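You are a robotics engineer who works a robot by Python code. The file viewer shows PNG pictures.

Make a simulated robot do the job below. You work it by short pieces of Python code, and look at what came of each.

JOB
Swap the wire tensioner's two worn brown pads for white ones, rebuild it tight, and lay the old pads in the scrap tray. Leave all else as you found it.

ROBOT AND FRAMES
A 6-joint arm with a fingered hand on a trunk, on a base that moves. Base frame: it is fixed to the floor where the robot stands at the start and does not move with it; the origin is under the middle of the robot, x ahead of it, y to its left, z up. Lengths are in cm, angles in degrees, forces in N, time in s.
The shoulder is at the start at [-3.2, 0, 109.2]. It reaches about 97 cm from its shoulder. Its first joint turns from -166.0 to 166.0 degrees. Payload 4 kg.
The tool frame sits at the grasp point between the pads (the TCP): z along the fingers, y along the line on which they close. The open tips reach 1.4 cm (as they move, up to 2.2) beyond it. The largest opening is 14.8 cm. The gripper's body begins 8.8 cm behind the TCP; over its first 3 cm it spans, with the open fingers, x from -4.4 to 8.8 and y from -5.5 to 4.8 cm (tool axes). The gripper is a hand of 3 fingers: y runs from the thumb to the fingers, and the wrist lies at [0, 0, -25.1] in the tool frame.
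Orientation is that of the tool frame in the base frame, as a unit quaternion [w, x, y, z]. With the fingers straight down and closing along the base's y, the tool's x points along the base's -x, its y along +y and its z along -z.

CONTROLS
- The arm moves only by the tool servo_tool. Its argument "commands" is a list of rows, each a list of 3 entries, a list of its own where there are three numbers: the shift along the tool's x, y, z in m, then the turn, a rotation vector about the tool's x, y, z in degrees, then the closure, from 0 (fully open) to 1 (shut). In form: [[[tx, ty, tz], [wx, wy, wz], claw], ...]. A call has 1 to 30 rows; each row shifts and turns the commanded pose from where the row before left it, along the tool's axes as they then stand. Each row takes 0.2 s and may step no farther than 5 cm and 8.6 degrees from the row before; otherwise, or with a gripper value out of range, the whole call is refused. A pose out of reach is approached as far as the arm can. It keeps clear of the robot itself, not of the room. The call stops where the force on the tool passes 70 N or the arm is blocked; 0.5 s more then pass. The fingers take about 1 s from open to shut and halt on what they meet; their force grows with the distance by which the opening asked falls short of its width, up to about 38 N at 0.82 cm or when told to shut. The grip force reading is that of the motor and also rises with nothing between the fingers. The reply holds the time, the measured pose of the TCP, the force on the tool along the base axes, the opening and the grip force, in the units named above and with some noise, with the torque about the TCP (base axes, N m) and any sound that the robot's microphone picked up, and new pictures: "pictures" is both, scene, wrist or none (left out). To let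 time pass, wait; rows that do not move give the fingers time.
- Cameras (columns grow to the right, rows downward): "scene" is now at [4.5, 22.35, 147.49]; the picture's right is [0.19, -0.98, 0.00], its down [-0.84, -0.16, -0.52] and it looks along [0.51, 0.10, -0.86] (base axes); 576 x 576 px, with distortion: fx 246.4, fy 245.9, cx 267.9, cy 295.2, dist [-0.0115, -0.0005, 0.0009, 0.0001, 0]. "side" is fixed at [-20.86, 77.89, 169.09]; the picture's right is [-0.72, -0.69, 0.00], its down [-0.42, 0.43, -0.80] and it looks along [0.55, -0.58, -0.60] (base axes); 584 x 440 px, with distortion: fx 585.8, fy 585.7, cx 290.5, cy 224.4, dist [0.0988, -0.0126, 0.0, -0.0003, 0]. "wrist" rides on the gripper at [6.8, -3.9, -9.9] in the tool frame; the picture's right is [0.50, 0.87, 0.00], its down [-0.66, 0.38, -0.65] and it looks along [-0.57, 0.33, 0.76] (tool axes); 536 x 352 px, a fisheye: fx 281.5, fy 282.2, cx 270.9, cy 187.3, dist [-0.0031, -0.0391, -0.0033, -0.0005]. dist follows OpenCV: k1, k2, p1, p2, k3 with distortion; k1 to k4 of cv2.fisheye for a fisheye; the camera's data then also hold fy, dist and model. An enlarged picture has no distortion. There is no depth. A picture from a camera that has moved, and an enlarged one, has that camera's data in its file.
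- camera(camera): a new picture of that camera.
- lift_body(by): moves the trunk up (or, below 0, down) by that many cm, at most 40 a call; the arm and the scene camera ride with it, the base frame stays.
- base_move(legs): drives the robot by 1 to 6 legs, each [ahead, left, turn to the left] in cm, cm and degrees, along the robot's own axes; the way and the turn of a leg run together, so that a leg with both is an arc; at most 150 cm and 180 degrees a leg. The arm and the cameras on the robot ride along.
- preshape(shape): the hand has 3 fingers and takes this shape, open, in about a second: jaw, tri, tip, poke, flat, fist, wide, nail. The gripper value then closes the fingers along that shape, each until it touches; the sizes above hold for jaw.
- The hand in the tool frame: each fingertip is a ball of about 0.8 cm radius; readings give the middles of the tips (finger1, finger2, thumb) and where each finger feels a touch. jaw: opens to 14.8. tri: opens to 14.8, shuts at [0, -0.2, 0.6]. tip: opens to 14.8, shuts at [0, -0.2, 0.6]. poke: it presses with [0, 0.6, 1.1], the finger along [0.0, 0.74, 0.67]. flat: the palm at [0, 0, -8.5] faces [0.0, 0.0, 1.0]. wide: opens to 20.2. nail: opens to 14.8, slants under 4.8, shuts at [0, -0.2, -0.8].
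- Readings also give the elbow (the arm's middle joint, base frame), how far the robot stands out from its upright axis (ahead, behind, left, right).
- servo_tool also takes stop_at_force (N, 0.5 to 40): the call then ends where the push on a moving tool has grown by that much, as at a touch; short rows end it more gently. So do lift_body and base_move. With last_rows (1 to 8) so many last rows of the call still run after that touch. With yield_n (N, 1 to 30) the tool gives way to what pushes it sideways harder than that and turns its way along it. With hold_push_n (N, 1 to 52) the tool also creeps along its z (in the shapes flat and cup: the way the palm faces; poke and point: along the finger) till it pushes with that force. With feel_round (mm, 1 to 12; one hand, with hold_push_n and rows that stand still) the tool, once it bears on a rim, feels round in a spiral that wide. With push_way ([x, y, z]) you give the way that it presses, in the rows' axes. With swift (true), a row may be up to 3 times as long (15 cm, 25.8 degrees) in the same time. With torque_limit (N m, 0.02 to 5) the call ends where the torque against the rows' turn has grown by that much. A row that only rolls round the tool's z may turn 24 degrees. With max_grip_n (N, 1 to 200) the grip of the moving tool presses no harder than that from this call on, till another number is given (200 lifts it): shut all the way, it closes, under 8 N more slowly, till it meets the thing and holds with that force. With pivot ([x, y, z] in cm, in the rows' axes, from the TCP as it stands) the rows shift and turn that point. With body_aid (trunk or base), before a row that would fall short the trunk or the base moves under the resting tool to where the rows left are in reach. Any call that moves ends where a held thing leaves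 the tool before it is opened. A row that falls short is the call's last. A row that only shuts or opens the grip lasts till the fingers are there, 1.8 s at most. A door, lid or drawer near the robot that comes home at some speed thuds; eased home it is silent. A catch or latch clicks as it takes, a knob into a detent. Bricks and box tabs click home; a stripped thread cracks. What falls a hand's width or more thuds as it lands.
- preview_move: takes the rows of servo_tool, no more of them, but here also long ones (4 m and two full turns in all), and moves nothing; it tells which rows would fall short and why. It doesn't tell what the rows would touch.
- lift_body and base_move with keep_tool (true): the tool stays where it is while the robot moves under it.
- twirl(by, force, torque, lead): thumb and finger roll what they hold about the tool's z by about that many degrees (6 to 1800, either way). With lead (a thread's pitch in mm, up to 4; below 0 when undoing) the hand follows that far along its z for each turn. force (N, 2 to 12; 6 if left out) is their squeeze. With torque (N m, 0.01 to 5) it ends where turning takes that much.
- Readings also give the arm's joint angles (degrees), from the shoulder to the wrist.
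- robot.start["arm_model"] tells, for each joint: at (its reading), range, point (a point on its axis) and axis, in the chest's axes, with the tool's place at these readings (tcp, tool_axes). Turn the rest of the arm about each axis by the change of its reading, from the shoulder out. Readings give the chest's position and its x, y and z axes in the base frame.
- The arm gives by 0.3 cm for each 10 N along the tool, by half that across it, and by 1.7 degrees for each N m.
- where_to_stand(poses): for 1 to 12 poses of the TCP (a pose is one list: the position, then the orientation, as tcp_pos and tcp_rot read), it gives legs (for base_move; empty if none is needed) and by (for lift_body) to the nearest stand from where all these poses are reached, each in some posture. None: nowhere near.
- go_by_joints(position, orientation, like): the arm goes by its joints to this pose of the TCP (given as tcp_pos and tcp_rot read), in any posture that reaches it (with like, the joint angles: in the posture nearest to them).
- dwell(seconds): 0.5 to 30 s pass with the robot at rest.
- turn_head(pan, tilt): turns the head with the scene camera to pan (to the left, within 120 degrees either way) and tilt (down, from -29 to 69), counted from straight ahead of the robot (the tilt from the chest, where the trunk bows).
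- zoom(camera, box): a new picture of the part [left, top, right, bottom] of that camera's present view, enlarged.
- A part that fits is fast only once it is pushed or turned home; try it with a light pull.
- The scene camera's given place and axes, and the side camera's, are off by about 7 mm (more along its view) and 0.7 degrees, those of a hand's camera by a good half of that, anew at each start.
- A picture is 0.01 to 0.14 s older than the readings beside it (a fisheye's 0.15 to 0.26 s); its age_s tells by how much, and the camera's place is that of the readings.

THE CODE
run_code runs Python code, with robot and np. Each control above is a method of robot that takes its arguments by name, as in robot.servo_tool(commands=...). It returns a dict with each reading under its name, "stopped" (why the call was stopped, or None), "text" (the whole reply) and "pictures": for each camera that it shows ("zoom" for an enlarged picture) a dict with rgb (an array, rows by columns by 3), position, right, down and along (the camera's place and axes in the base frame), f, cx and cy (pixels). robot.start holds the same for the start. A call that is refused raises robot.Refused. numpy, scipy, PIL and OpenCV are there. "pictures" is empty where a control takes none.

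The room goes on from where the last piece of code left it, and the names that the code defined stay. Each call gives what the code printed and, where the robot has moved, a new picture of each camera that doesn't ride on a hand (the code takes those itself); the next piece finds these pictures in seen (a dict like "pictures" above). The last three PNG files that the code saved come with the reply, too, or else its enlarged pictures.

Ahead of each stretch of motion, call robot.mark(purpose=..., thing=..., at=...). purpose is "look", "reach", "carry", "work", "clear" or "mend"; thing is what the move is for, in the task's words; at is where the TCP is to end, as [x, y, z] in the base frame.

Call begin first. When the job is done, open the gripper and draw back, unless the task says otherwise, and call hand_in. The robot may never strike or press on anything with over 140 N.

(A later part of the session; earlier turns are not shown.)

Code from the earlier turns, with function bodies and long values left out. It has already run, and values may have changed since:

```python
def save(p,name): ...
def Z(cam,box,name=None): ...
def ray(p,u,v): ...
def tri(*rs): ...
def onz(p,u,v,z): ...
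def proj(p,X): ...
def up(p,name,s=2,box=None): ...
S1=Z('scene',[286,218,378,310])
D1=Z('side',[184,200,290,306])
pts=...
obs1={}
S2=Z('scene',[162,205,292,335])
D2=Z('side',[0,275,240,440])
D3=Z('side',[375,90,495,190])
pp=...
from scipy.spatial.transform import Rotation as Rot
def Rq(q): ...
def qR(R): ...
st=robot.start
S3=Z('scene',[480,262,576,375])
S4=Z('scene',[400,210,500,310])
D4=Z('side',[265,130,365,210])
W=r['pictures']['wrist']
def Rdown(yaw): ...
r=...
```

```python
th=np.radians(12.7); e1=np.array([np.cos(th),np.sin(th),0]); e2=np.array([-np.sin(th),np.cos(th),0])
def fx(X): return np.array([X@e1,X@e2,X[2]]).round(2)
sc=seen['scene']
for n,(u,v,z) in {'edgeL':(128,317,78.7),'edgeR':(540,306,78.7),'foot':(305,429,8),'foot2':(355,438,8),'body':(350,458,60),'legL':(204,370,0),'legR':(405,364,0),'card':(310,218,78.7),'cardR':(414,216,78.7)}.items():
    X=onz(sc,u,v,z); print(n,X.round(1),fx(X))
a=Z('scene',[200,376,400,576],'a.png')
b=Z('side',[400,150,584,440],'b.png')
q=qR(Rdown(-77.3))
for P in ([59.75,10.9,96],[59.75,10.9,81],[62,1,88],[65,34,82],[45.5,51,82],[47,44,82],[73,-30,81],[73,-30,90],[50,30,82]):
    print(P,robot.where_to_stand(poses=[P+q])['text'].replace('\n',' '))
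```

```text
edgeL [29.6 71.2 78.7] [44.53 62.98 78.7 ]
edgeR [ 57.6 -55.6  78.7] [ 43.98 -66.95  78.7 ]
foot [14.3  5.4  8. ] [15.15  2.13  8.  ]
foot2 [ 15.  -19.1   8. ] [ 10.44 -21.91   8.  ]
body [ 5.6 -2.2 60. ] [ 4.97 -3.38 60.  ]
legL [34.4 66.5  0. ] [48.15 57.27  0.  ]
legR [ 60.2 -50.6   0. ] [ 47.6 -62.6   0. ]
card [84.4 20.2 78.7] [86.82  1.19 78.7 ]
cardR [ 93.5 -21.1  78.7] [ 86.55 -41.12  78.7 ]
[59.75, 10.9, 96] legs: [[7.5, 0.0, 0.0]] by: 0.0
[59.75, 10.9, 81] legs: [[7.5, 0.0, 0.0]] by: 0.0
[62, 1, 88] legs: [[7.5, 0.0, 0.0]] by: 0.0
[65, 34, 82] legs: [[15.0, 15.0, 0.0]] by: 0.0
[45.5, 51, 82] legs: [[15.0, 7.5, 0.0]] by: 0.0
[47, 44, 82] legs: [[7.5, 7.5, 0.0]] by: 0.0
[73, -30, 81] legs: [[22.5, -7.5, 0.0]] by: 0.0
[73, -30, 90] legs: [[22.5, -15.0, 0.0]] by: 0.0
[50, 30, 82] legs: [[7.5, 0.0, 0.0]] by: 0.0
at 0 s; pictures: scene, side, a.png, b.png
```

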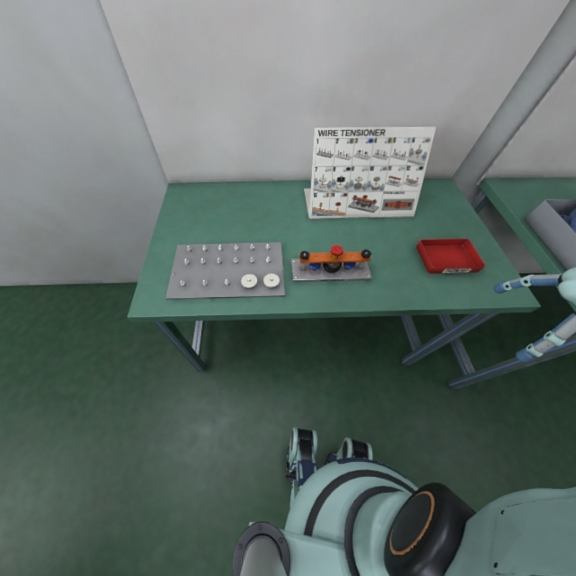

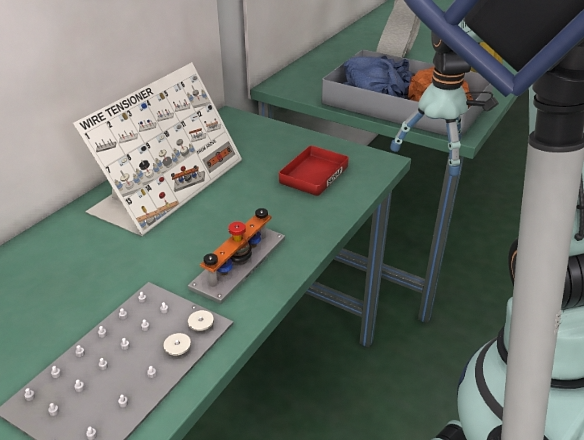

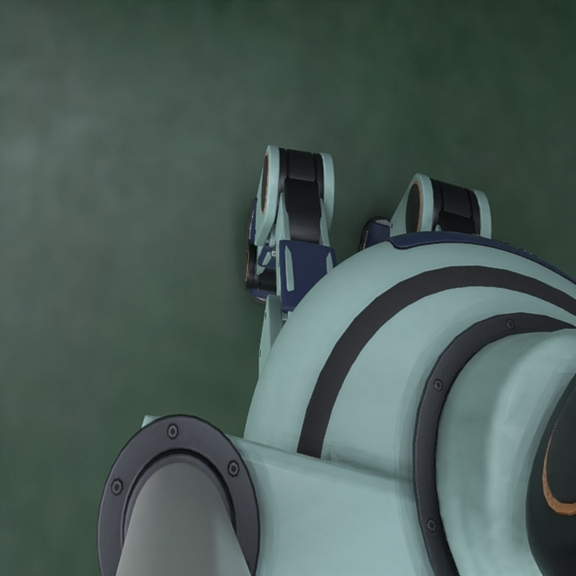

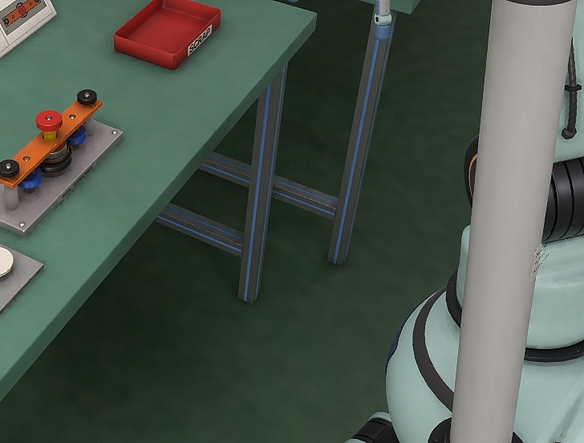

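```python
robot.mark(purpose='reach',thing='wire tensioner',at=[60,-15,105.7])
r=robot.base_move(legs=[[22.4,-2.5,12.7]])
print(r['text'])
last=r
```

```text
time: 2.0
tcp_pos: [59.81, -14.78, 105.76]
tcp_rot: [-0.001, -0.11, 0.994, 0.0]
contact_force: [-0.5, 0.0, 0.3]
torque: [-0.03, 0.0, 0.03]
finger_gap: 14.81
grasp_force: 0.1
shape: jaw
fingertips: [[7.03, 4.05, 0.58], [-7.08, 4.08, 0.63], [-0.05, -8.24, 0.52]]
joint angles: [34.8, 4.0, 0.0, 109.0, 6.0, 59.7, -127.5]
elbow: [30.91, -1.58, 144.83]
trunk travel left (down, up): [-24.5, 7.2]
robot x, y, heading: [22.56, 0.01, 12.8]
stands out: [41.6, 29.5, 34.1, 31.8]
chest position: [16.37, -1.35, 109.58]
chest axes: [[0.9632, 0.2171, -0.1582], [-0.2199, 0.9755, 0.0], [0.1543, 0.0348, 0.9874]]
head pan, tilt: [10.7, 58.8]
at 2 s; pictures: scene, side
```

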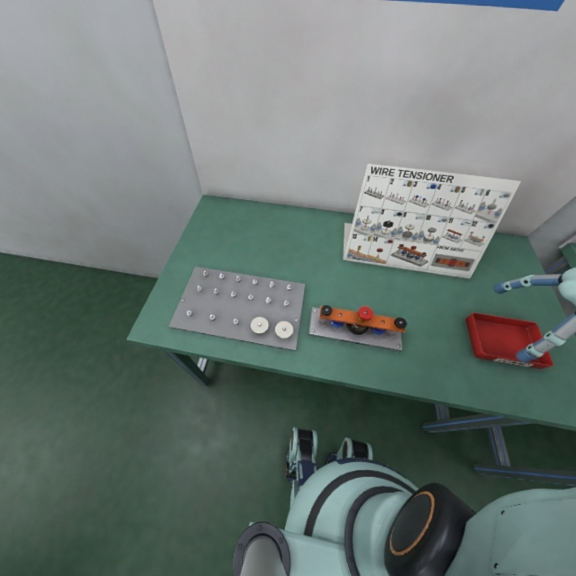

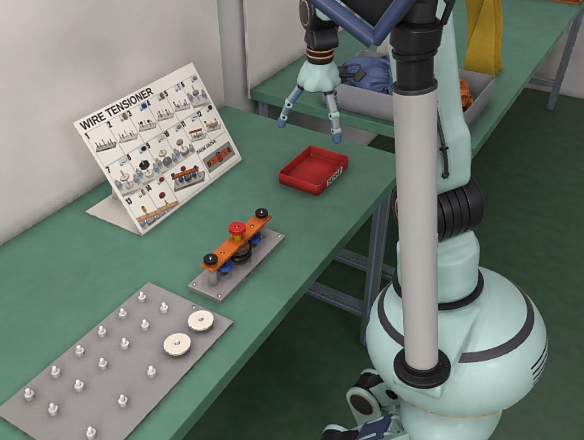

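```python
st2=last
S5=Z('scene',[305,275,410,380]); up(S5,'a.png')
S6=Z('scene',[168,235,310,377]); up(S6,'b.png')
r=robot.camera(camera='wrist'); W1=r['pictures']['wrist']; up(W1,'c.png')
for p in (S5,S6,W1): print({k:v for k,v in p.items() if k!='rgb'})
for k in ('red','nutL','nutR','pinL','pinR','scrBL','scrFL','scrFR'):
    X=tri(*obs1[k])[0]; print(k,(proj(S5,X)*2).round())
```

```text
{'position': array([ 21.83,  22.79, 147.49]), 'right': array([ 3.978e-01, -9.175e-01, -1.000e-04]), 'down': array([-0.7849, -0.3403, -0.5178]), 'along': array([ 0.4751,  0.2061, -0.8555]), 'f': 1343.8, 'cx': -202.4, 'cy': 111.2, 'age_s': 0.042}
{'position': array([ 21.83,  22.79, 147.49]), 'right': array([ 3.978e-01, -9.175e-01, -1.000e-04]), 'down': array([-0.7849, -0.3403, -0.5178]), 'along': array([ 0.4751,  0.2061, -0.8555]), 'f': 994.4, 'cx': 405.0, 'cy': 244.4, 'age_s': 0.042}
{'position': array([ 54.01, -20.05, 115.65]), 'right': array([-0.6769,  0.736 ,  0.0019]), 'down': array([0.5573, 0.511 , 0.6545]), 'along': array([ 0.4807,  0.4441, -0.7561]), 'f': 281.5, 'cx': 270.9, 'cy': 187.3, 'fy': 282.2, 'dist': array([-0.0031, -0.0391, -0.0033, -0.0005]), 'model': 'fisheye', 'age_s': 0.218}
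red [670. 398.]
nutL [243. 367.]
nutR [1058.  502.]
pinL [391. 424.]
pinR [859. 501.]
scrBL [115. 373.]
scrFL [ 91. 594.]
scrFR [1030.  757.]
at 2 s; pictures: a.png, b.png, c.png
```

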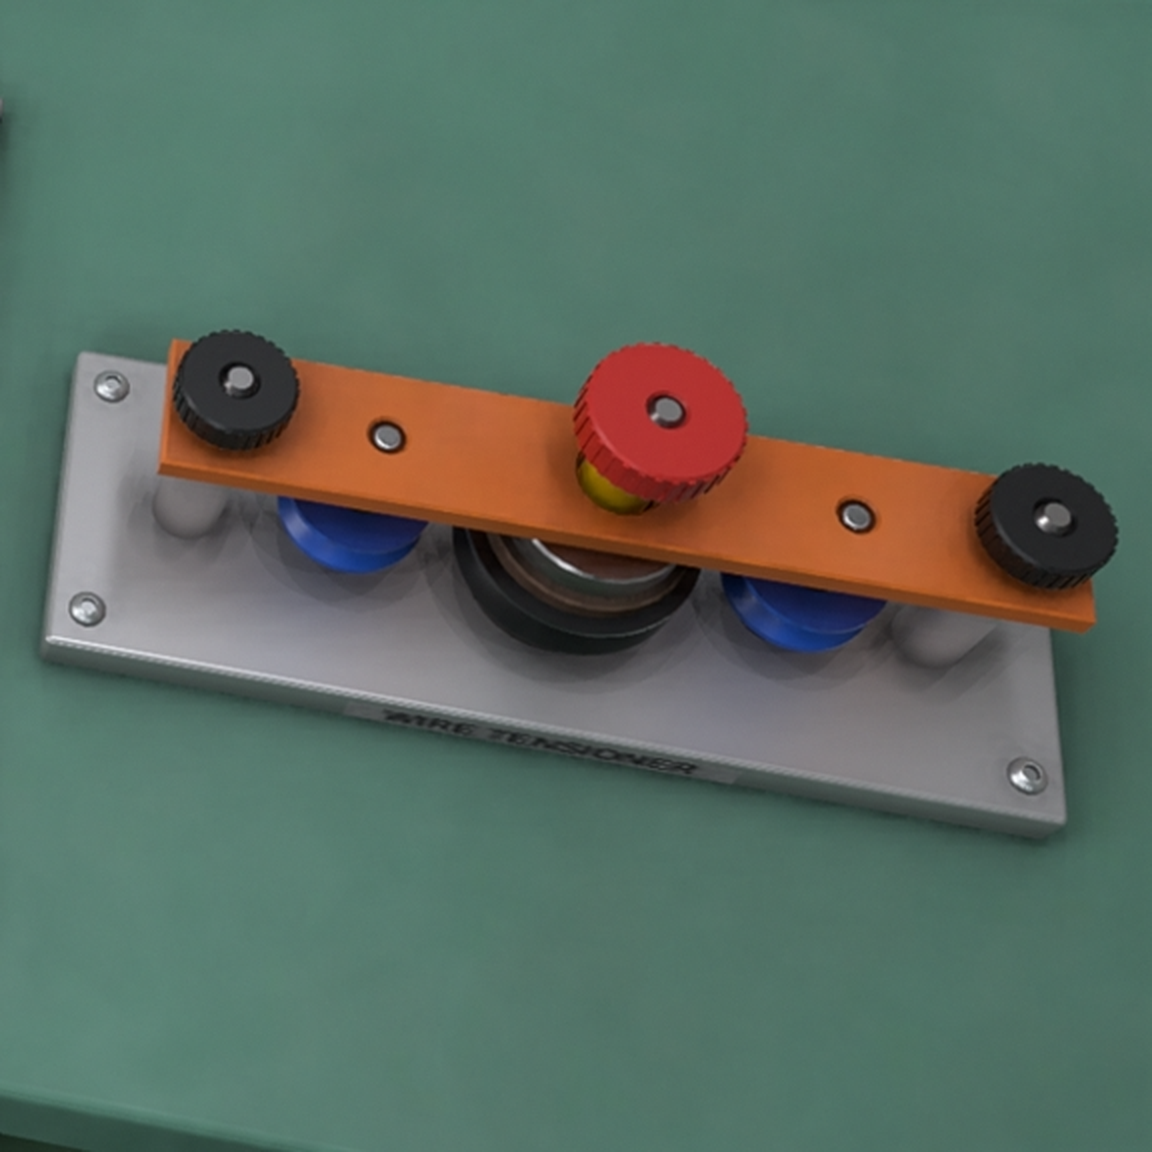

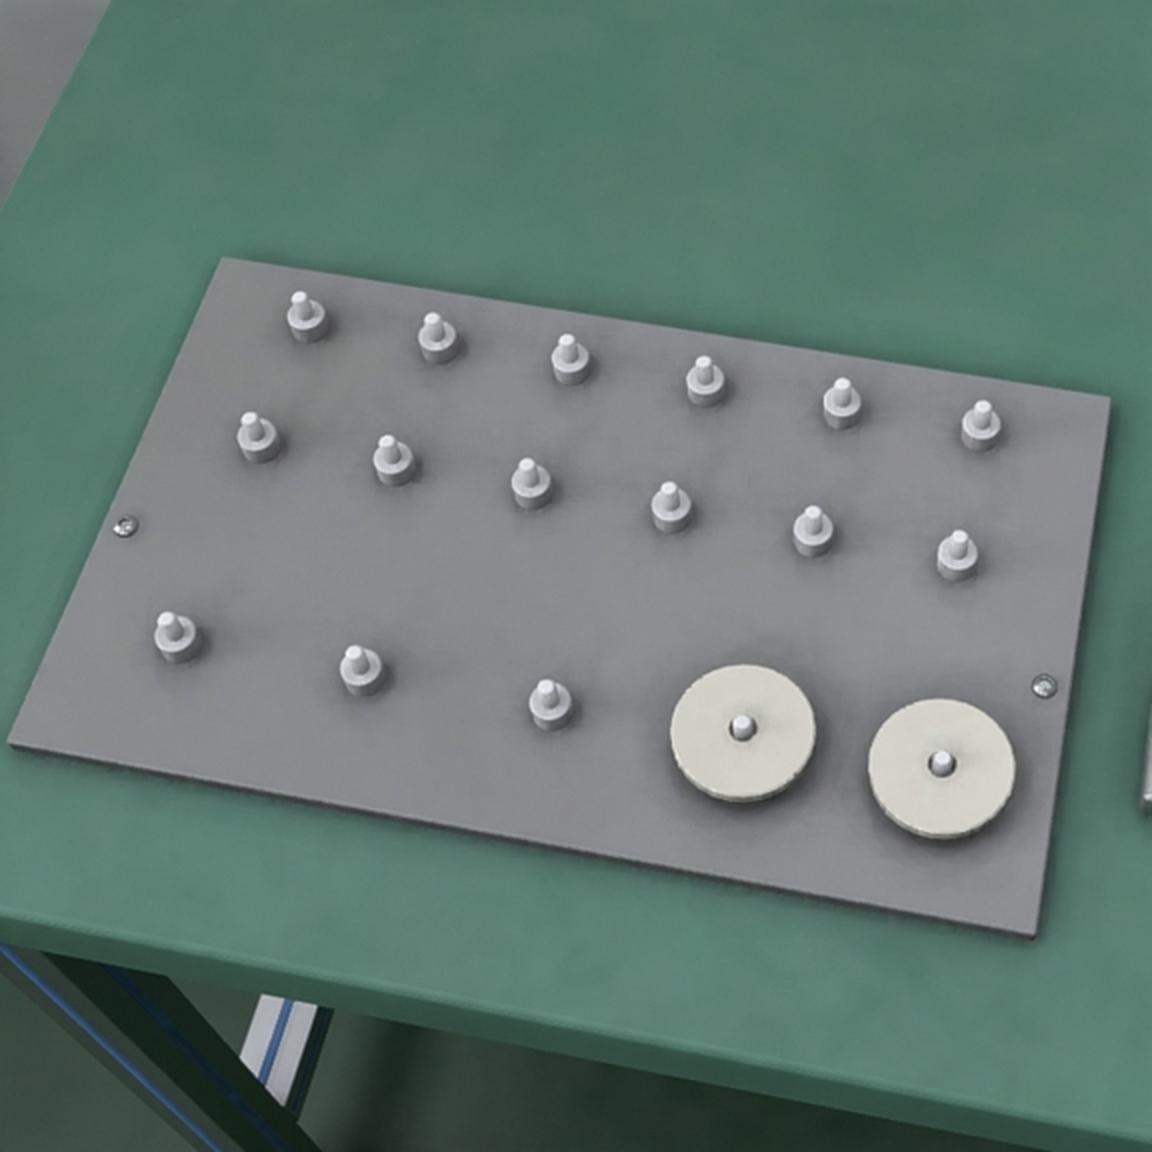

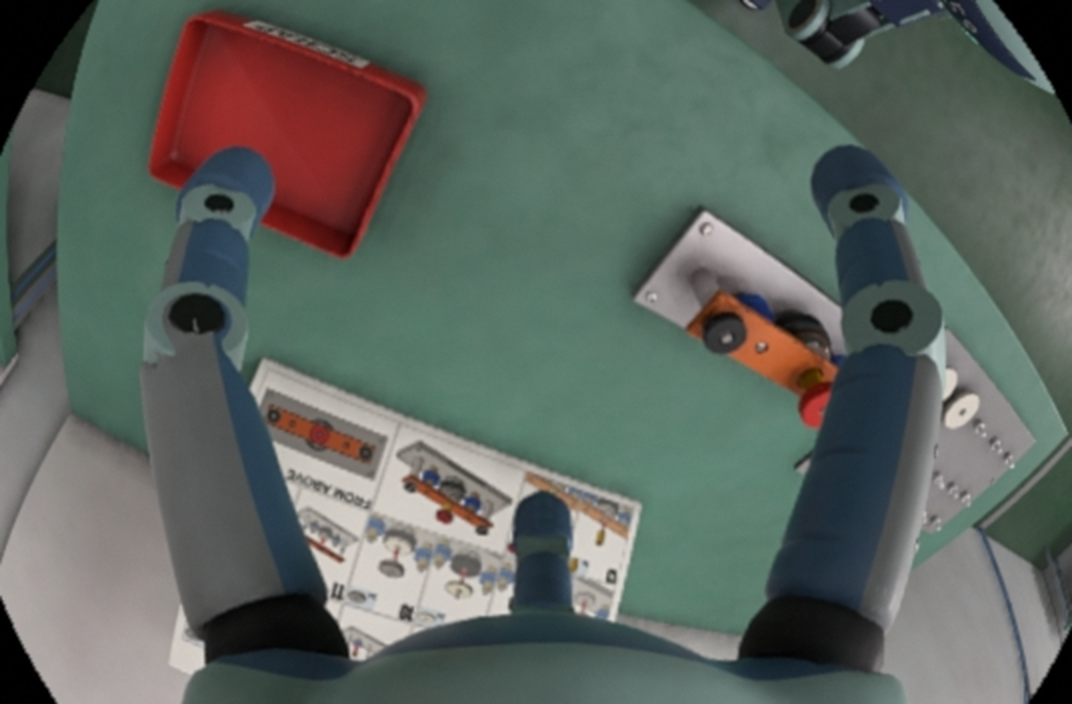

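```python
from scipy.spatial.transform import Slerp
from scipy.interpolate import CubicSpline, PchipInterpolator
YAW=-77.3
cur={'claw':0.0}
def pose(r=None):
    r=r or last
    return np.array(r['tcp_pos'],float),Rq(r['tcp_rot'])
def yawof(R):
    x=R.apply([-1,0,0]); return np.degrees(np.arctan2(x[1],x[0]))
def tilt(R):
    z=R.apply([0,0,1]); return np.degrees(np.array([z[0],z[1]])).round(2)
def show(r):
    p,R=pose(r)
    print('t',r['time'],'p',r['tcp_pos'],'yaw %.1f'%yawof(R),'tilt',tilt(R),'F',r['contact_force'],'T',r['torque'],'gap',r['finger_gap'],'gf',r['grasp_force'],'stop',r['stopped'])
    known={'stopped','text','time','tcp_pos','tcp_rot','contact_force','torque','finger_gap','grasp_force','shape','joint angles','elbow','trunk travel left (down, up)','robot x, y, heading','stands out','chest position','chest axes','head pan, tilt','pictures'}
    print('    ',{k:v for k,v in r.items() if k not in known},'j',r['joint angles'])
def torows(Ps,Rs,cl,p0=None,R0=None):
    if p0 is None: p0,R0=pose()
    rows=[]
    for P,R,c in zip(Ps,Rs,cl):
        t=R0.inv().apply(P-p0)/100; w=(R0.inv()*R).as_rotvec(degrees=True)
        rows.append([[float(x) for x in t],[float(x) for x in w],float(np.clip(c,0,1))]); p0,R0=P,R
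    return rows
def plan(wps,R1=None,claw=None,step=3.5,n=None,cwin=(0,1),rwin=(0,1),p0=None,R0=None,rad=2.5):
    # rounded polyline through waypoints, eased timing
    if p0 is None: p0,R0=pose()
    if R1 is None: R1=Rdown(YAW)
    W=[np.array(p0,float)]+[np.array(w,float) for w in wps]
    pts=[W[0]]
    for i in range(1,len(W)-1):
        a,b,c=W[i-1],W[i],W[i+1]; la=np.linalg.norm(b-a); lc=np.linalg.norm(c-b)
        ra=min(rad,la*(1 if i==1 else .5)*0.999); rc=min(rad,lc*(1 if i==len(W)-2 else .5)*0.999)
        s=b+(a-b)/la*ra; e=b+(c-b)/lc*rc
        for t in np.linspace(0,1,15): pts.append((1-t)**2*s+2*t*(1-t)*b+t*t*e)
    pts.append(W[-1]); pts=np.array(pts)
    d=np.r_[0,np.cumsum(np.linalg.norm(np.diff(pts,axis=0),axis=1)+1e-9)]; L=d[-1]
    ang=np.degrees((R0.inv()*R1).magnitude())
    if n is None: n=int(max(2,np.ceil(1.5*L/step),np.ceil(1.5*ang/8.3/(rwin[1]-rwin[0]))))
    n=min(n,30)
    t=np.arange(1,n+1)/n; s=3*t**2-2*t**3
    Ps=[np.array([np.interp(x*L,d,pts[:,k]) for k in range(3)]) for x in s]
    u=np.clip((t-rwin[0])/(rwin[1]-rwin[0]),0,1); u=3*u**2-2*u**3
    sl=Slerp([0,1],Rot.concatenate([R0,R1])); Rs=[sl(float(x)) for x in u]
    c0=cur['claw']; c1=c0 if claw is None else claw
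    v=np.clip((t-cwin[0])/(cwin[1]-cwin[0]),0,1)
    return torows(Ps,Rs,c0+(c1-c0)*v,p0,R0)
def servo(rows,quiet=False,**kw):
    global last
    r=robot.servo_tool(commands=rows,**kw); last=r; cur['claw']=rows[-1][2]
    if not quiet: show(r)
    return r
def still(n=2,claw=None): return [[[0,0,0],[0,0,0],cur['claw'] if claw is None else claw]]*n
def G(gap): return 1-gap/14.8
rows=plan([[59.75,10.9,96.5]],claw=G(7.0),step=4)
print(len(rows),robot.preview_move(commands=rows)['text'])
robot.mark(purpose='reach',thing='red nut',at=[59.75,10.9,96.5])
last=robot.preshape(shape='tip'); show(last)
rows=plan([[59.75,10.9,96.5]],claw=G(7.0),step=4)
r=servo(rows)
r=robot.camera(camera='wrist'); W2=r['pictures']['wrist']; up(W2,'a.png')
```

```text
17 every row is in reach
fingertips at the last pose, as now bent (base frame): [[62.2, 18.7, 96.0], [65.3, 4.9, 96.0], [51.7, 9.1, 96.0]]
t 3.0 p [59.82, -14.77, 105.77] yaw 12.6 tilt [-0.11 -0.01] F [0.2, 0.9, 0.3] T [-0.01, 0.01, -0.01] gap 14.81 gf 0.0 stop None
     {'fingertips': [[7.03, 4.05, 0.58], [-7.08, 4.08, 0.63], [-0.05, -8.24, 0.52]]} j [34.8, 4.0, 0.0, 108.9, 6.0, 59.7, -127.5]
t 6.8 p [59.84, 10.95, 96.53] yaw -77.2 tilt [ 0.09 -0.07] F [0.1, -0.1, 0.6] T [-0.01, 0.0, -0.01] gap 6.9 gf 0.1 stop None
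     {'fingertips': [[3.61, 2.04, 0.69], [-3.57, 2.08, 0.6], [-0.06, -4.19, 0.62]], "joints allow a turn about the tool's z of": [170.0, -170.0]} j [-3.6, 9.0, 0.0, 117.6, -0.9, 44.2, 4.0]
at 7 s; pictures: scene, side, a.png
```

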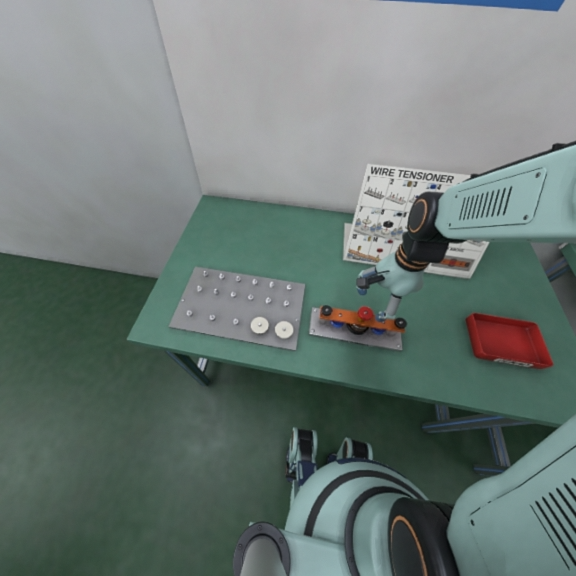

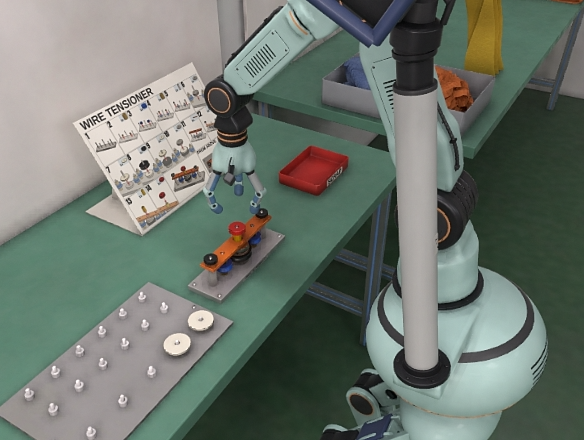

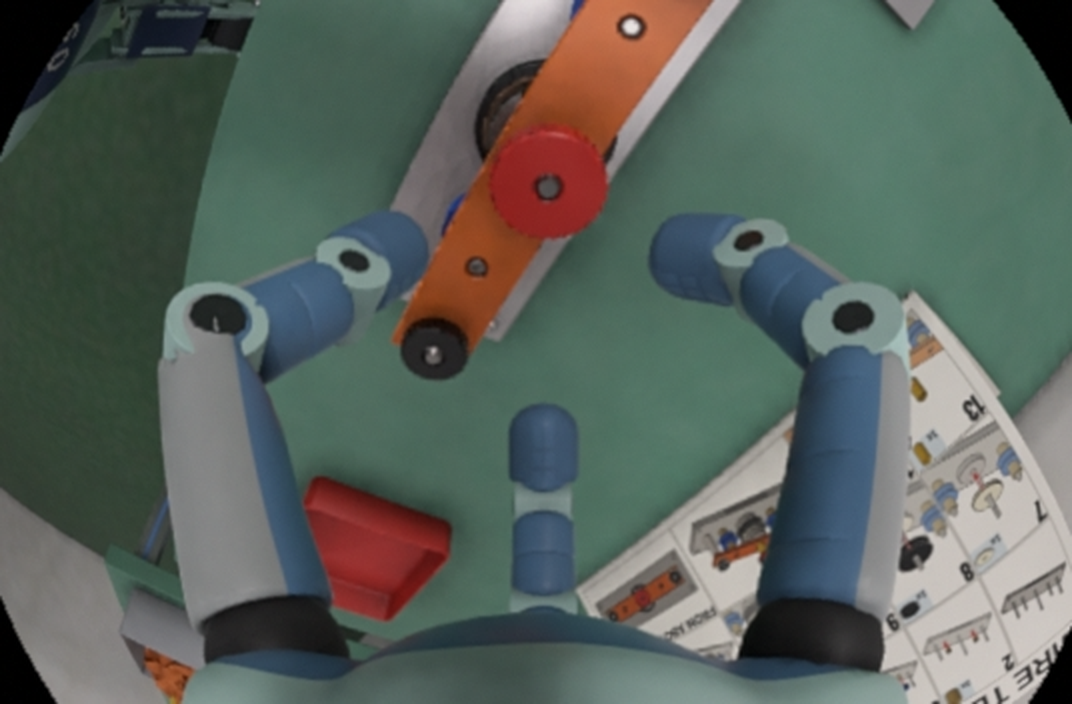

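```python
st3=last
Wz=Z('wrist',[160,0,400,220]); up(Wz,'a.png')
D5=Z('side',[190,160,290,260]); up(D5,'b.png')
S7=Z('scene',[340,255,430,345]); up(S7,'c.png')
for p in (Wz,D5,S7): print({k:v for k,v in p.items() if k!='rgb'},p['rgb'].shape)
p,R=pose()
for t in last['fingertips']:
    X=p+R.apply(t); print(X.round(2),(proj(Wz,X)*2).round(),(proj(D5,X)*2).round(),(proj(S7,X)*2).round())
for k in ('red','nutR','pinL','pinR'):
    X=tri(*obs1[k])[0]; print(k,(proj(Wz,X)*2).round(),(proj(D5,X)*2).round(),(proj(S7,X)*2).round())
```

```text
{'position': array([ 54.34,  16.68, 106.54]), 'right': array([0.7327, 0.6806, 0.0028]), 'down': array([ 0.512 , -0.5539,  0.6566]), 'along': array([ 0.4484, -0.4797, -0.7543]), 'f': 476.5, 'cx': 243.1, 'cy': 449.7, 'age_s': 0.213} (536, 536, 3)
{'position': array([-20.86,  77.89, 169.09]), 'right': array([-0.7218, -0.6921,  0.    ]), 'down': array([-0.4171,  0.4349, -0.798 ]), 'along': array([ 0.5523, -0.576 , -0.6026]), 'f': 2595.4, 'cx': 514.9, 'cy': 285.0, 'age_s': 0.048} (443, 584, 3)
{'position': array([ 21.82,  22.79, 147.49]), 'right': array([ 3.980e-01, -9.174e-01,  1.000e-04]), 'down': array([-0.7846, -0.3404, -0.5182]), 'along': array([ 0.4754,  0.2062, -0.8552]), 'f': 1562.8, 'cx': -457.5, 'cy': 258.1, 'age_s': 0.036} (576, 576, 3)
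[61.03 14.92 95.84] [780. 689.] [388. 443.] [251. 449.]
[62.66  7.93 95.94] [ 493. 1028.] [558. 296.] [630. 502.]
[55.77  9.96 95.9 ] [201. 697.] [687. 442.] [456. 758.]
red [485. 627.] [562. 596.] [335. 722.]
nutR [297. 902.] [780. 462.] [786. 843.]
pinL [646. 285.] [434. 830.] [ 11. 752.]
pinR [370. 755.] [696. 589.] [555. 842.]
at 7 s; pictures: a.png, b.png, c.png
```

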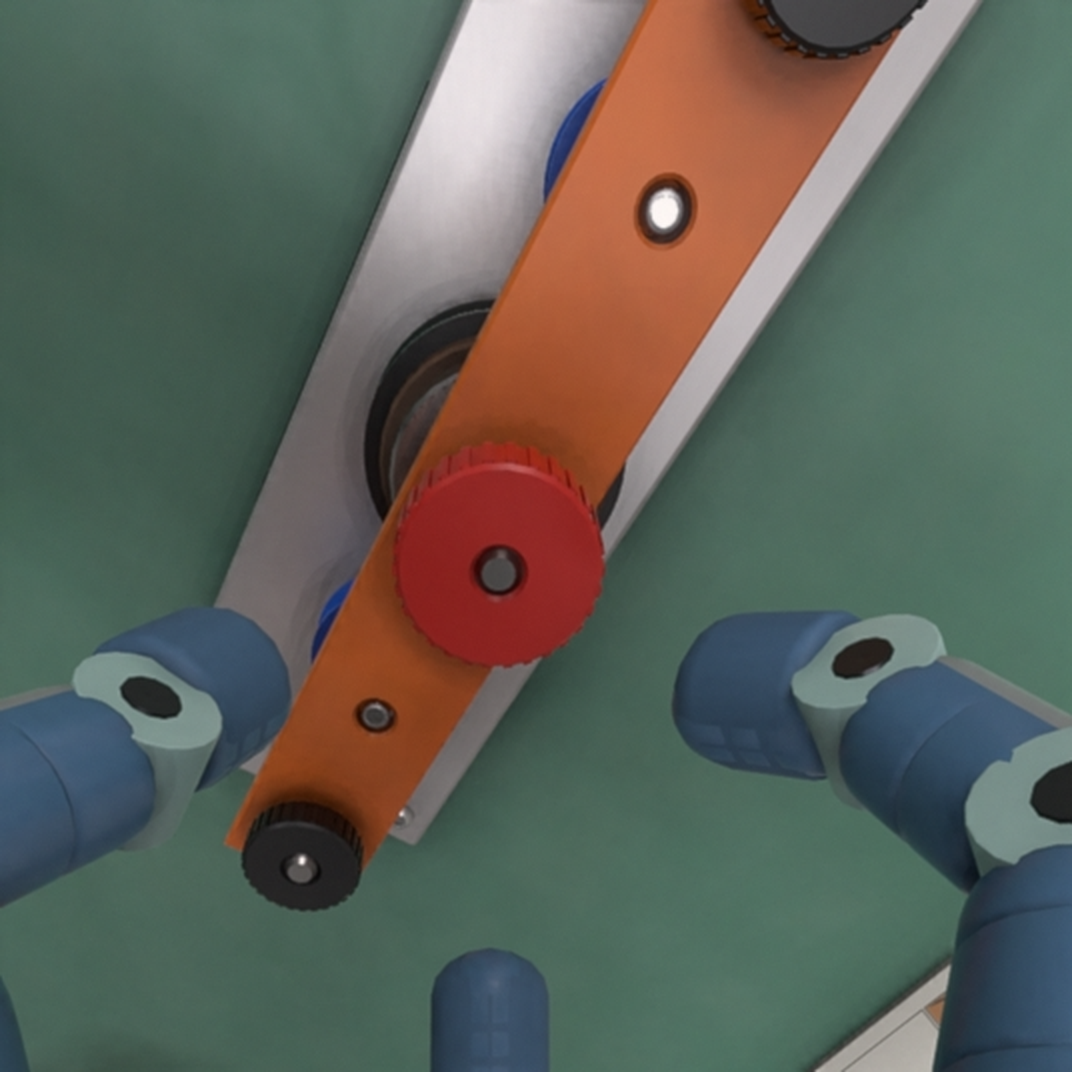

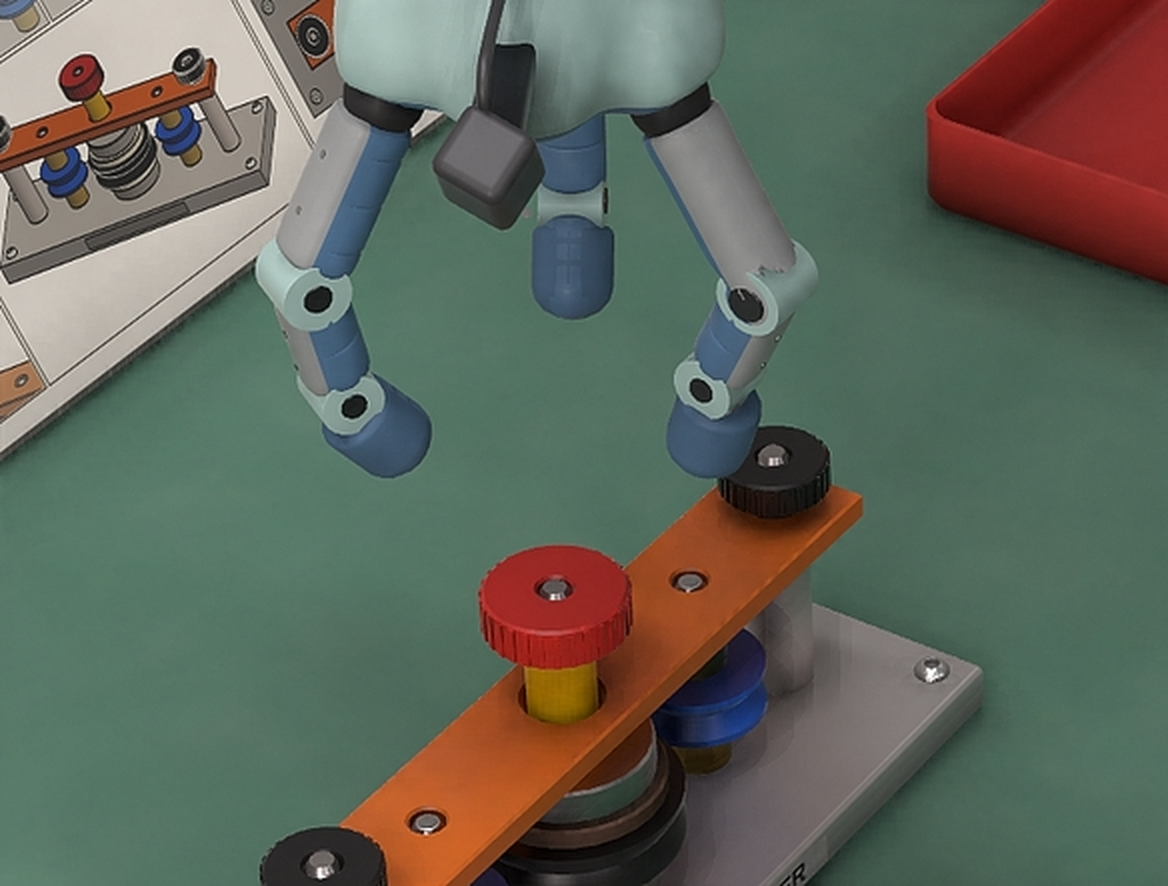

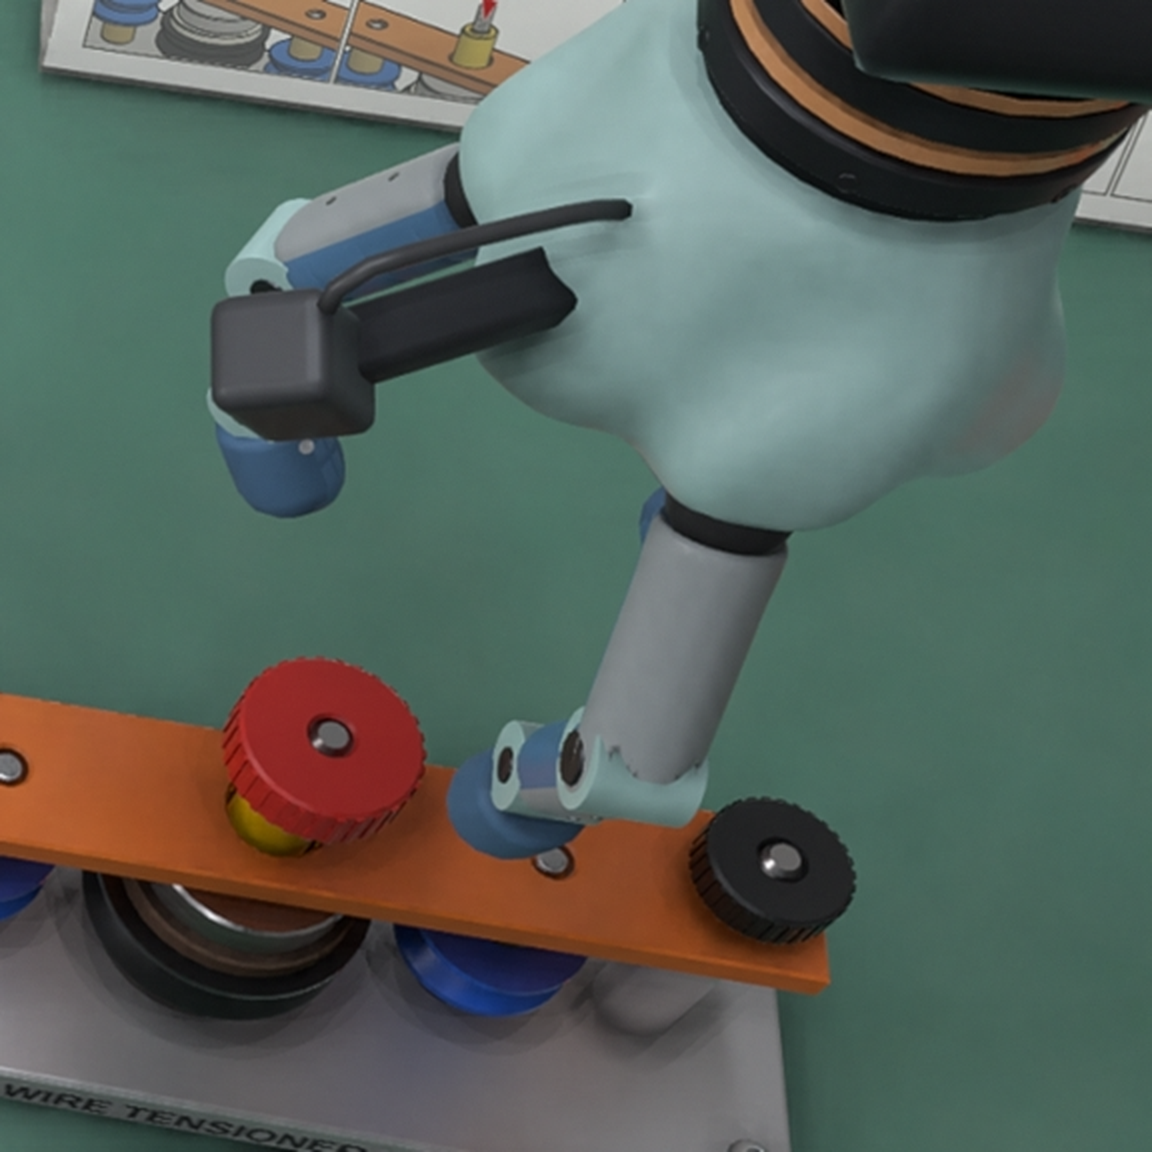

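```python
from scipy.optimize import least_squares
OBS=[]  # (cam, pic, name, u, v, sigma_px)
def add(cam,p,d,s=2,sig=0.7):
    for k,(u,v) in d.items(): OBS.append((cam,{kk:vv for kk,vv in p.items() if kk!='rgb'},k,u/s,v/s,sig))
add('scene',S1,{k:v[0] for k,v in pts.items() if not k.startswith('base') and k!='barFLb'}); add('side',D1,{k:v[1] for k,v in pts.items() if not k.startswith('base') and k!='barFLb'})
add('scene',S2,{k:v[0] for k,v in pp.items()}); add('side',D2,{k:v[1] for k,v in pp.items()})
add('scene',S5,{'red':(667,411),'nutL':(239,378),'nutR':(1057,516),'pinL':(388,437),'pinR':(856,516),'scrBL':(112,384),'scrFL':(87,607),'scrFR':(1029,773),'barFL':(160,462),'barBL':(173,339),'barFR':(1096,622)})
add('scene',S6,{'A1':(983,407),'A2':(842,385),'A3':(703,362),'A4':(567,341),'A5':(432,319),'A6':(299,298),'B1':(960,537),'B2':(814,513),'B3':(669,488),'B4':(527,465),'B5':(387,441),'B6':(249,418),'C1':(943,758),'C2':(742,721),'C3':(546,687),'C4':(354,653),'C5':(166,619),'bscrR':(1044,685),'bscrL':(125,525),'bBR':(1110,398),'bFR':(1036,933)})
add('wrist',Wz,{'red':(498,572),'pinL':(664,210),'pinR':(375,715),'nutR':(301,869)})
add('side',D5,{'red':(554,587),'pinL':(427,821),'pinR':(689,580),'nutR':(773,452),'nutL':(321,862),'scrFR':(932,667)})
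add('scene',S7,{'red':(332,736),'nutR':(785,859),'pinR':(552,860)})
# tie points on the fingers (joint dots)
add('wrist',Wz,{'d_f1':(863,657),'d_th':(151,696)},sig=1.0)
add('side',D5,{'d_f1':(354,405),'d_th':(701,390)},sig=1.0)
add('scene',S7,{'d_th':(505,765)},sig=1.0)
TIPS=[]
def addtips(cam,p,r,d,s=2,sig=3):
    P,R=pose(r)
    for i,(u,v) in d.items(): TIPS.append((cam,{kk:vv for kk,vv in p.items() if kk!='rgb'},P,R,np.array(r['fingertips'][i]),u/s,v/s,sig))
addtips('wrist',Wz,st3,{0:(750,692),1:(490,1007),2:(213,688)})
addtips('side',D5,st3,{0:(390,436),1:(573,279),2:(708,437)},sig=2)
addtips('scene',S7,st3,{0:(292,466),2:(500,806)},sig=3)
addtips('side',D3,robot.start,{0:(755,718),1:(236,501)},sig=3)
addtips('scene',S3,robot.start,{0:(520,945),1:(272,265)},sig=6)
CAMS=['scene','side','wrist']
def corr(p,e):
    B=np.array([p['right'],p['down'],p['along']]).T
    B2=B@Rot.from_rotvec(e[3:],degrees=True).as_matrix()
    q=dict(p); q['position']=np.array(p['position'])+B@e[:3]; q['right'],q['down'],q['along']=B2.T
    return q
FIX={}  # name -> (xyz with nan, sigma)
def BA(verbose=True):
    global E,PT
    names=sorted({o[2] for o in OBS if sum(1 for q in OBS if q[2]==o[2])>=2})
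    X0=np.array([tri(*[ray(o[1],o[3],o[4]) for o in OBS if o[2]==n])[0] for n in names])
    idx={n:i for i,n in enumerate(names)}
    groups=[[n for n in names if n[0] in 'ABC' and len(n)==2],['pinL','pinR'],['nutL','nutR'],['scrBL','scrFL','scrFR'],['barFL','barBL','barFR'],['bscrL','bscrR']]
    def res(x):
        e=x[:18].reshape(3,6); off=x[18:20]; X=x[20:].reshape(-1,3); out=[]
        cache={}
        for c,p,n,u,v,s in OBS:
            if n not in idx: continue
            key=(c,p['f'],p['cx'],tuple(p['position']))
            if key not in cache: cache[key]=corr(p,e[CAMS.index(c)])
            out+=list((proj(cache[key],X[idx[n]])-[u,v])/s)
        for c,p,P,R,t,u,v,s in TIPS:
            tt=t.copy(); tt[:2]-=off[0]*t[:2]/np.linalg.norm(t[:2]); tt[2]+=off[1]
            out+=list((proj(corr(p,e[CAMS.index(c)]),P+R.apply(tt))-[u,v])/s)
        for g in groups:
            z=np.array([X[idx[n],2] for n in g]); out+=list((z-z.mean())/0.02)
        for n,(xyz,s) in FIX.items():
            out+=[(X[idx[n],k]-xyz[k])/s for k in range(3) if np.isfinite(xyz[k])]
        out+=list(e[0]/[.45,.45,.8,.45,.45,.45])+list(e[1]/[.45,.45,.8,.45,.45,.45])+list(e[2]/[.25,.25,.4,.25,.25,.25])+list(off/0.2)
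        return np.array(out)
    s=least_squares(res,np.r_[np.zeros(20),X0.ravel()],loss='soft_l1',f_scale=2)
    E=dict(zip(CAMS,s.x[:18].reshape(3,6))); PT={n:s.x[20:].reshape(-1,3)[i] for n,i in idx.items()}
    cov=np.linalg.inv(s.jac.T@s.jac); sd=np.sqrt(np.diag(cov))
    if verbose:
        print('rms',np.sqrt(np.mean(s.fun**2)),'off',s.x[18:20].round(2))
        for c in CAMS: print(c,E[c].round(2))
        for n in names: print(n,PT[n].round(2),fx(PT[n]),sd[20+3*idx[n]:23+3*idx[n]].round(2))
BA()
```

```text
rms 0.5181739378437602 off [-0.18  0.11]
scene [-0.52  0.07  0.23  0.46 -0.38 -0.15]
side [ 0.08  0.19  0.32 -0.06 -0.17 -0.01]
wrist [ 0.08  0.13 -1.   -0.29 -0.17  0.03]
A1 [63.93 34.85 82.97] [70.03 19.94 82.97] [0.11 0.07 0.22]
A2 [62.71 40.28 82.97] [70.03 25.51 82.97] [0.1  0.07 0.22]
A3 [61.5  45.73 82.97] [70.05 31.09 82.97] [0.1  0.06 0.22]
A4 [60.3  51.17 82.97] [70.08 36.67 82.97] [0.1  0.06 0.22]
A5 [59.07 56.6  82.97] [70.07 42.23 82.97] [0.09 0.06 0.22]
A6 [57.85 62.06 82.97] [70.08 47.82 82.97] [0.09 0.07 0.22]
B1 [58.13 33.56 82.97] [64.09 19.95 82.97] [0.1  0.07 0.22]
B2 [56.89 38.97 82.97] [64.07 25.51 82.97] [0.1  0.07 0.22]
B3 [55.68 44.42 82.97] [64.08 31.09 82.97] [0.09 0.07 0.22]
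B4 [54.46 49.88 82.97] [64.09 36.69 82.97] [0.09 0.06 0.22]
B5 [53.26 55.32 82.97] [64.12 42.25 82.97] [0.09 0.06 0.22]
B6 [52.02 60.79 82.97] [64.11 47.86 82.97] [0.09 0.07 0.22]
C1 [49.57 30.81 82.96] [55.13 19.16 82.96] [0.09 0.08 0.22]
C2 [48.   37.82 82.96] [55.14 26.34 82.96] [0.08 0.07 0.22]
C3 [46.41 44.82 82.97] [55.13 33.52 82.97] [0.08 0.07 0.22]
C4 [44.85 51.81 82.97] [55.14 40.69 82.97] [0.08 0.07 0.22]
C5 [43.27 58.81 82.97] [55.14 47.86 82.97] [0.07 0.07 0.22]
bBR [67.85 30.7  80.78] [72.94 15.04 80.78] [0.14 0.07 0.26]
bFR [45.76 25.7  80.62] [50.29 15.01 80.62] [0.1  0.08 0.24]
barBL [58.15 23.51 87.16] [61.9  10.15 87.16] [0.1  0.07 0.22]
barFL [54.65 22.75 87.16] [58.32 10.18 87.16] [0.09 0.08 0.22]
barFR [59.55  0.93 87.16] [ 58.3  -12.18  87.16] [0.11 0.1  0.22]
bscrL [46.81 63.69 80.96] [59.67 51.84 80.96] [0.08 0.07 0.23]
bscrR [54.63 28.68 80.96] [59.6  15.96 80.96] [0.11 0.08 0.23]
d_f1 [60.67 16.33 97.39] [62.78  2.59 97.39] [0.13 0.09 0.23]
d_th [54.89 10.64 97.78] [55.88 -1.68 97.78] [0.09 0.09 0.21]
nutL [56.76 21.69 88.8 ] [60.14  8.68 88.8 ] [0.09 0.08 0.21]
nutR [60.99  2.75 88.8 ] [ 60.1  -10.72  88.8 ] [0.1  0.1  0.21]
pinL [57.58 17.81 87.25] [60.09  4.71 87.25] [0.09 0.08 0.21]
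pinR [60.07  6.7  87.25] [60.07 -6.67 87.25] [0.1  0.09 0.21]
red [58.84 12.24 90.72] [60.09 -0.99 90.72] [0.09 0.08 0.21]
scrBL [59.54 24.66 81.54] [63.5  10.96 81.54] [0.1  0.08 0.22]
scrFL [52.93 23.18 81.54] [56.73 10.98 81.54] [0.09 0.08 0.22]
scrFR [58.17 -0.17 81.54] [ 56.71 -12.96  81.54] [0.11 0.11 0.22]
at 7 s; pictures: none, as the robot has not moved
```

```python
robot.mark(purpose='reach',thing='red nut',at=[58.84,12.24,90.7])
r=servo(plan([[58.84,12.24,93],[58.84,12.24,90.7]],claw=G(5.6),step=2.0))
st4=last
Wz2=Z('wrist',[170,50,380,260]); up(Wz2,'a.png')
D6=Z('side',[200,195,275,270]); up(D6,'b.png')
p,R=pose()
for t in last['fingertips']:
    X=p+R.apply(t); print(X.round(2),(proj(corr(Wz2,E['wrist']),X)*2).round(),(proj(corr(D6,E['side']),X)*2).round())
for k in ('red','nutR','pinL','pinR'):
    X=PT[k]; print(k,(proj(corr(Wz2,E['wrist']),X)*2).round(),(proj(corr(D6,E['side']),X)*2).round())
```

```text
t 8.1 p [58.86, 12.26, 90.71] yaw -77.5 tilt [ 0.09 -0.07] F [0.1, -0.1, 0.4] T [0.01, -0.01, -0.01] gap 5.53 gf 0.1 stop None
     {'fingertips': [[3.14, 1.76, 0.62], [-3.12, 1.78, 0.65], [-0.01, -3.66, 0.6]], "joints allow a turn about the tool's z of": [160.0, -180.0]} j [-5.7, 14.9, 0.0, 121.1, -1.8, 35.0, 7.3]
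[59.9  15.71 90.09] [812. 484.] [399. 455.]
[61.27  9.6  90.07] [513. 842.] [595. 283.]
[55.29 11.46 90.11] [207. 487.] [738. 459.]
red [511. 661.] [575. 370.]
nutR [223. 985.] [867. 191.]
pinL [782.  82.] [405. 682.]
pinR [332. 767.] [756. 361.]
at 8 s; pictures: scene, side, a.png, b.png
```

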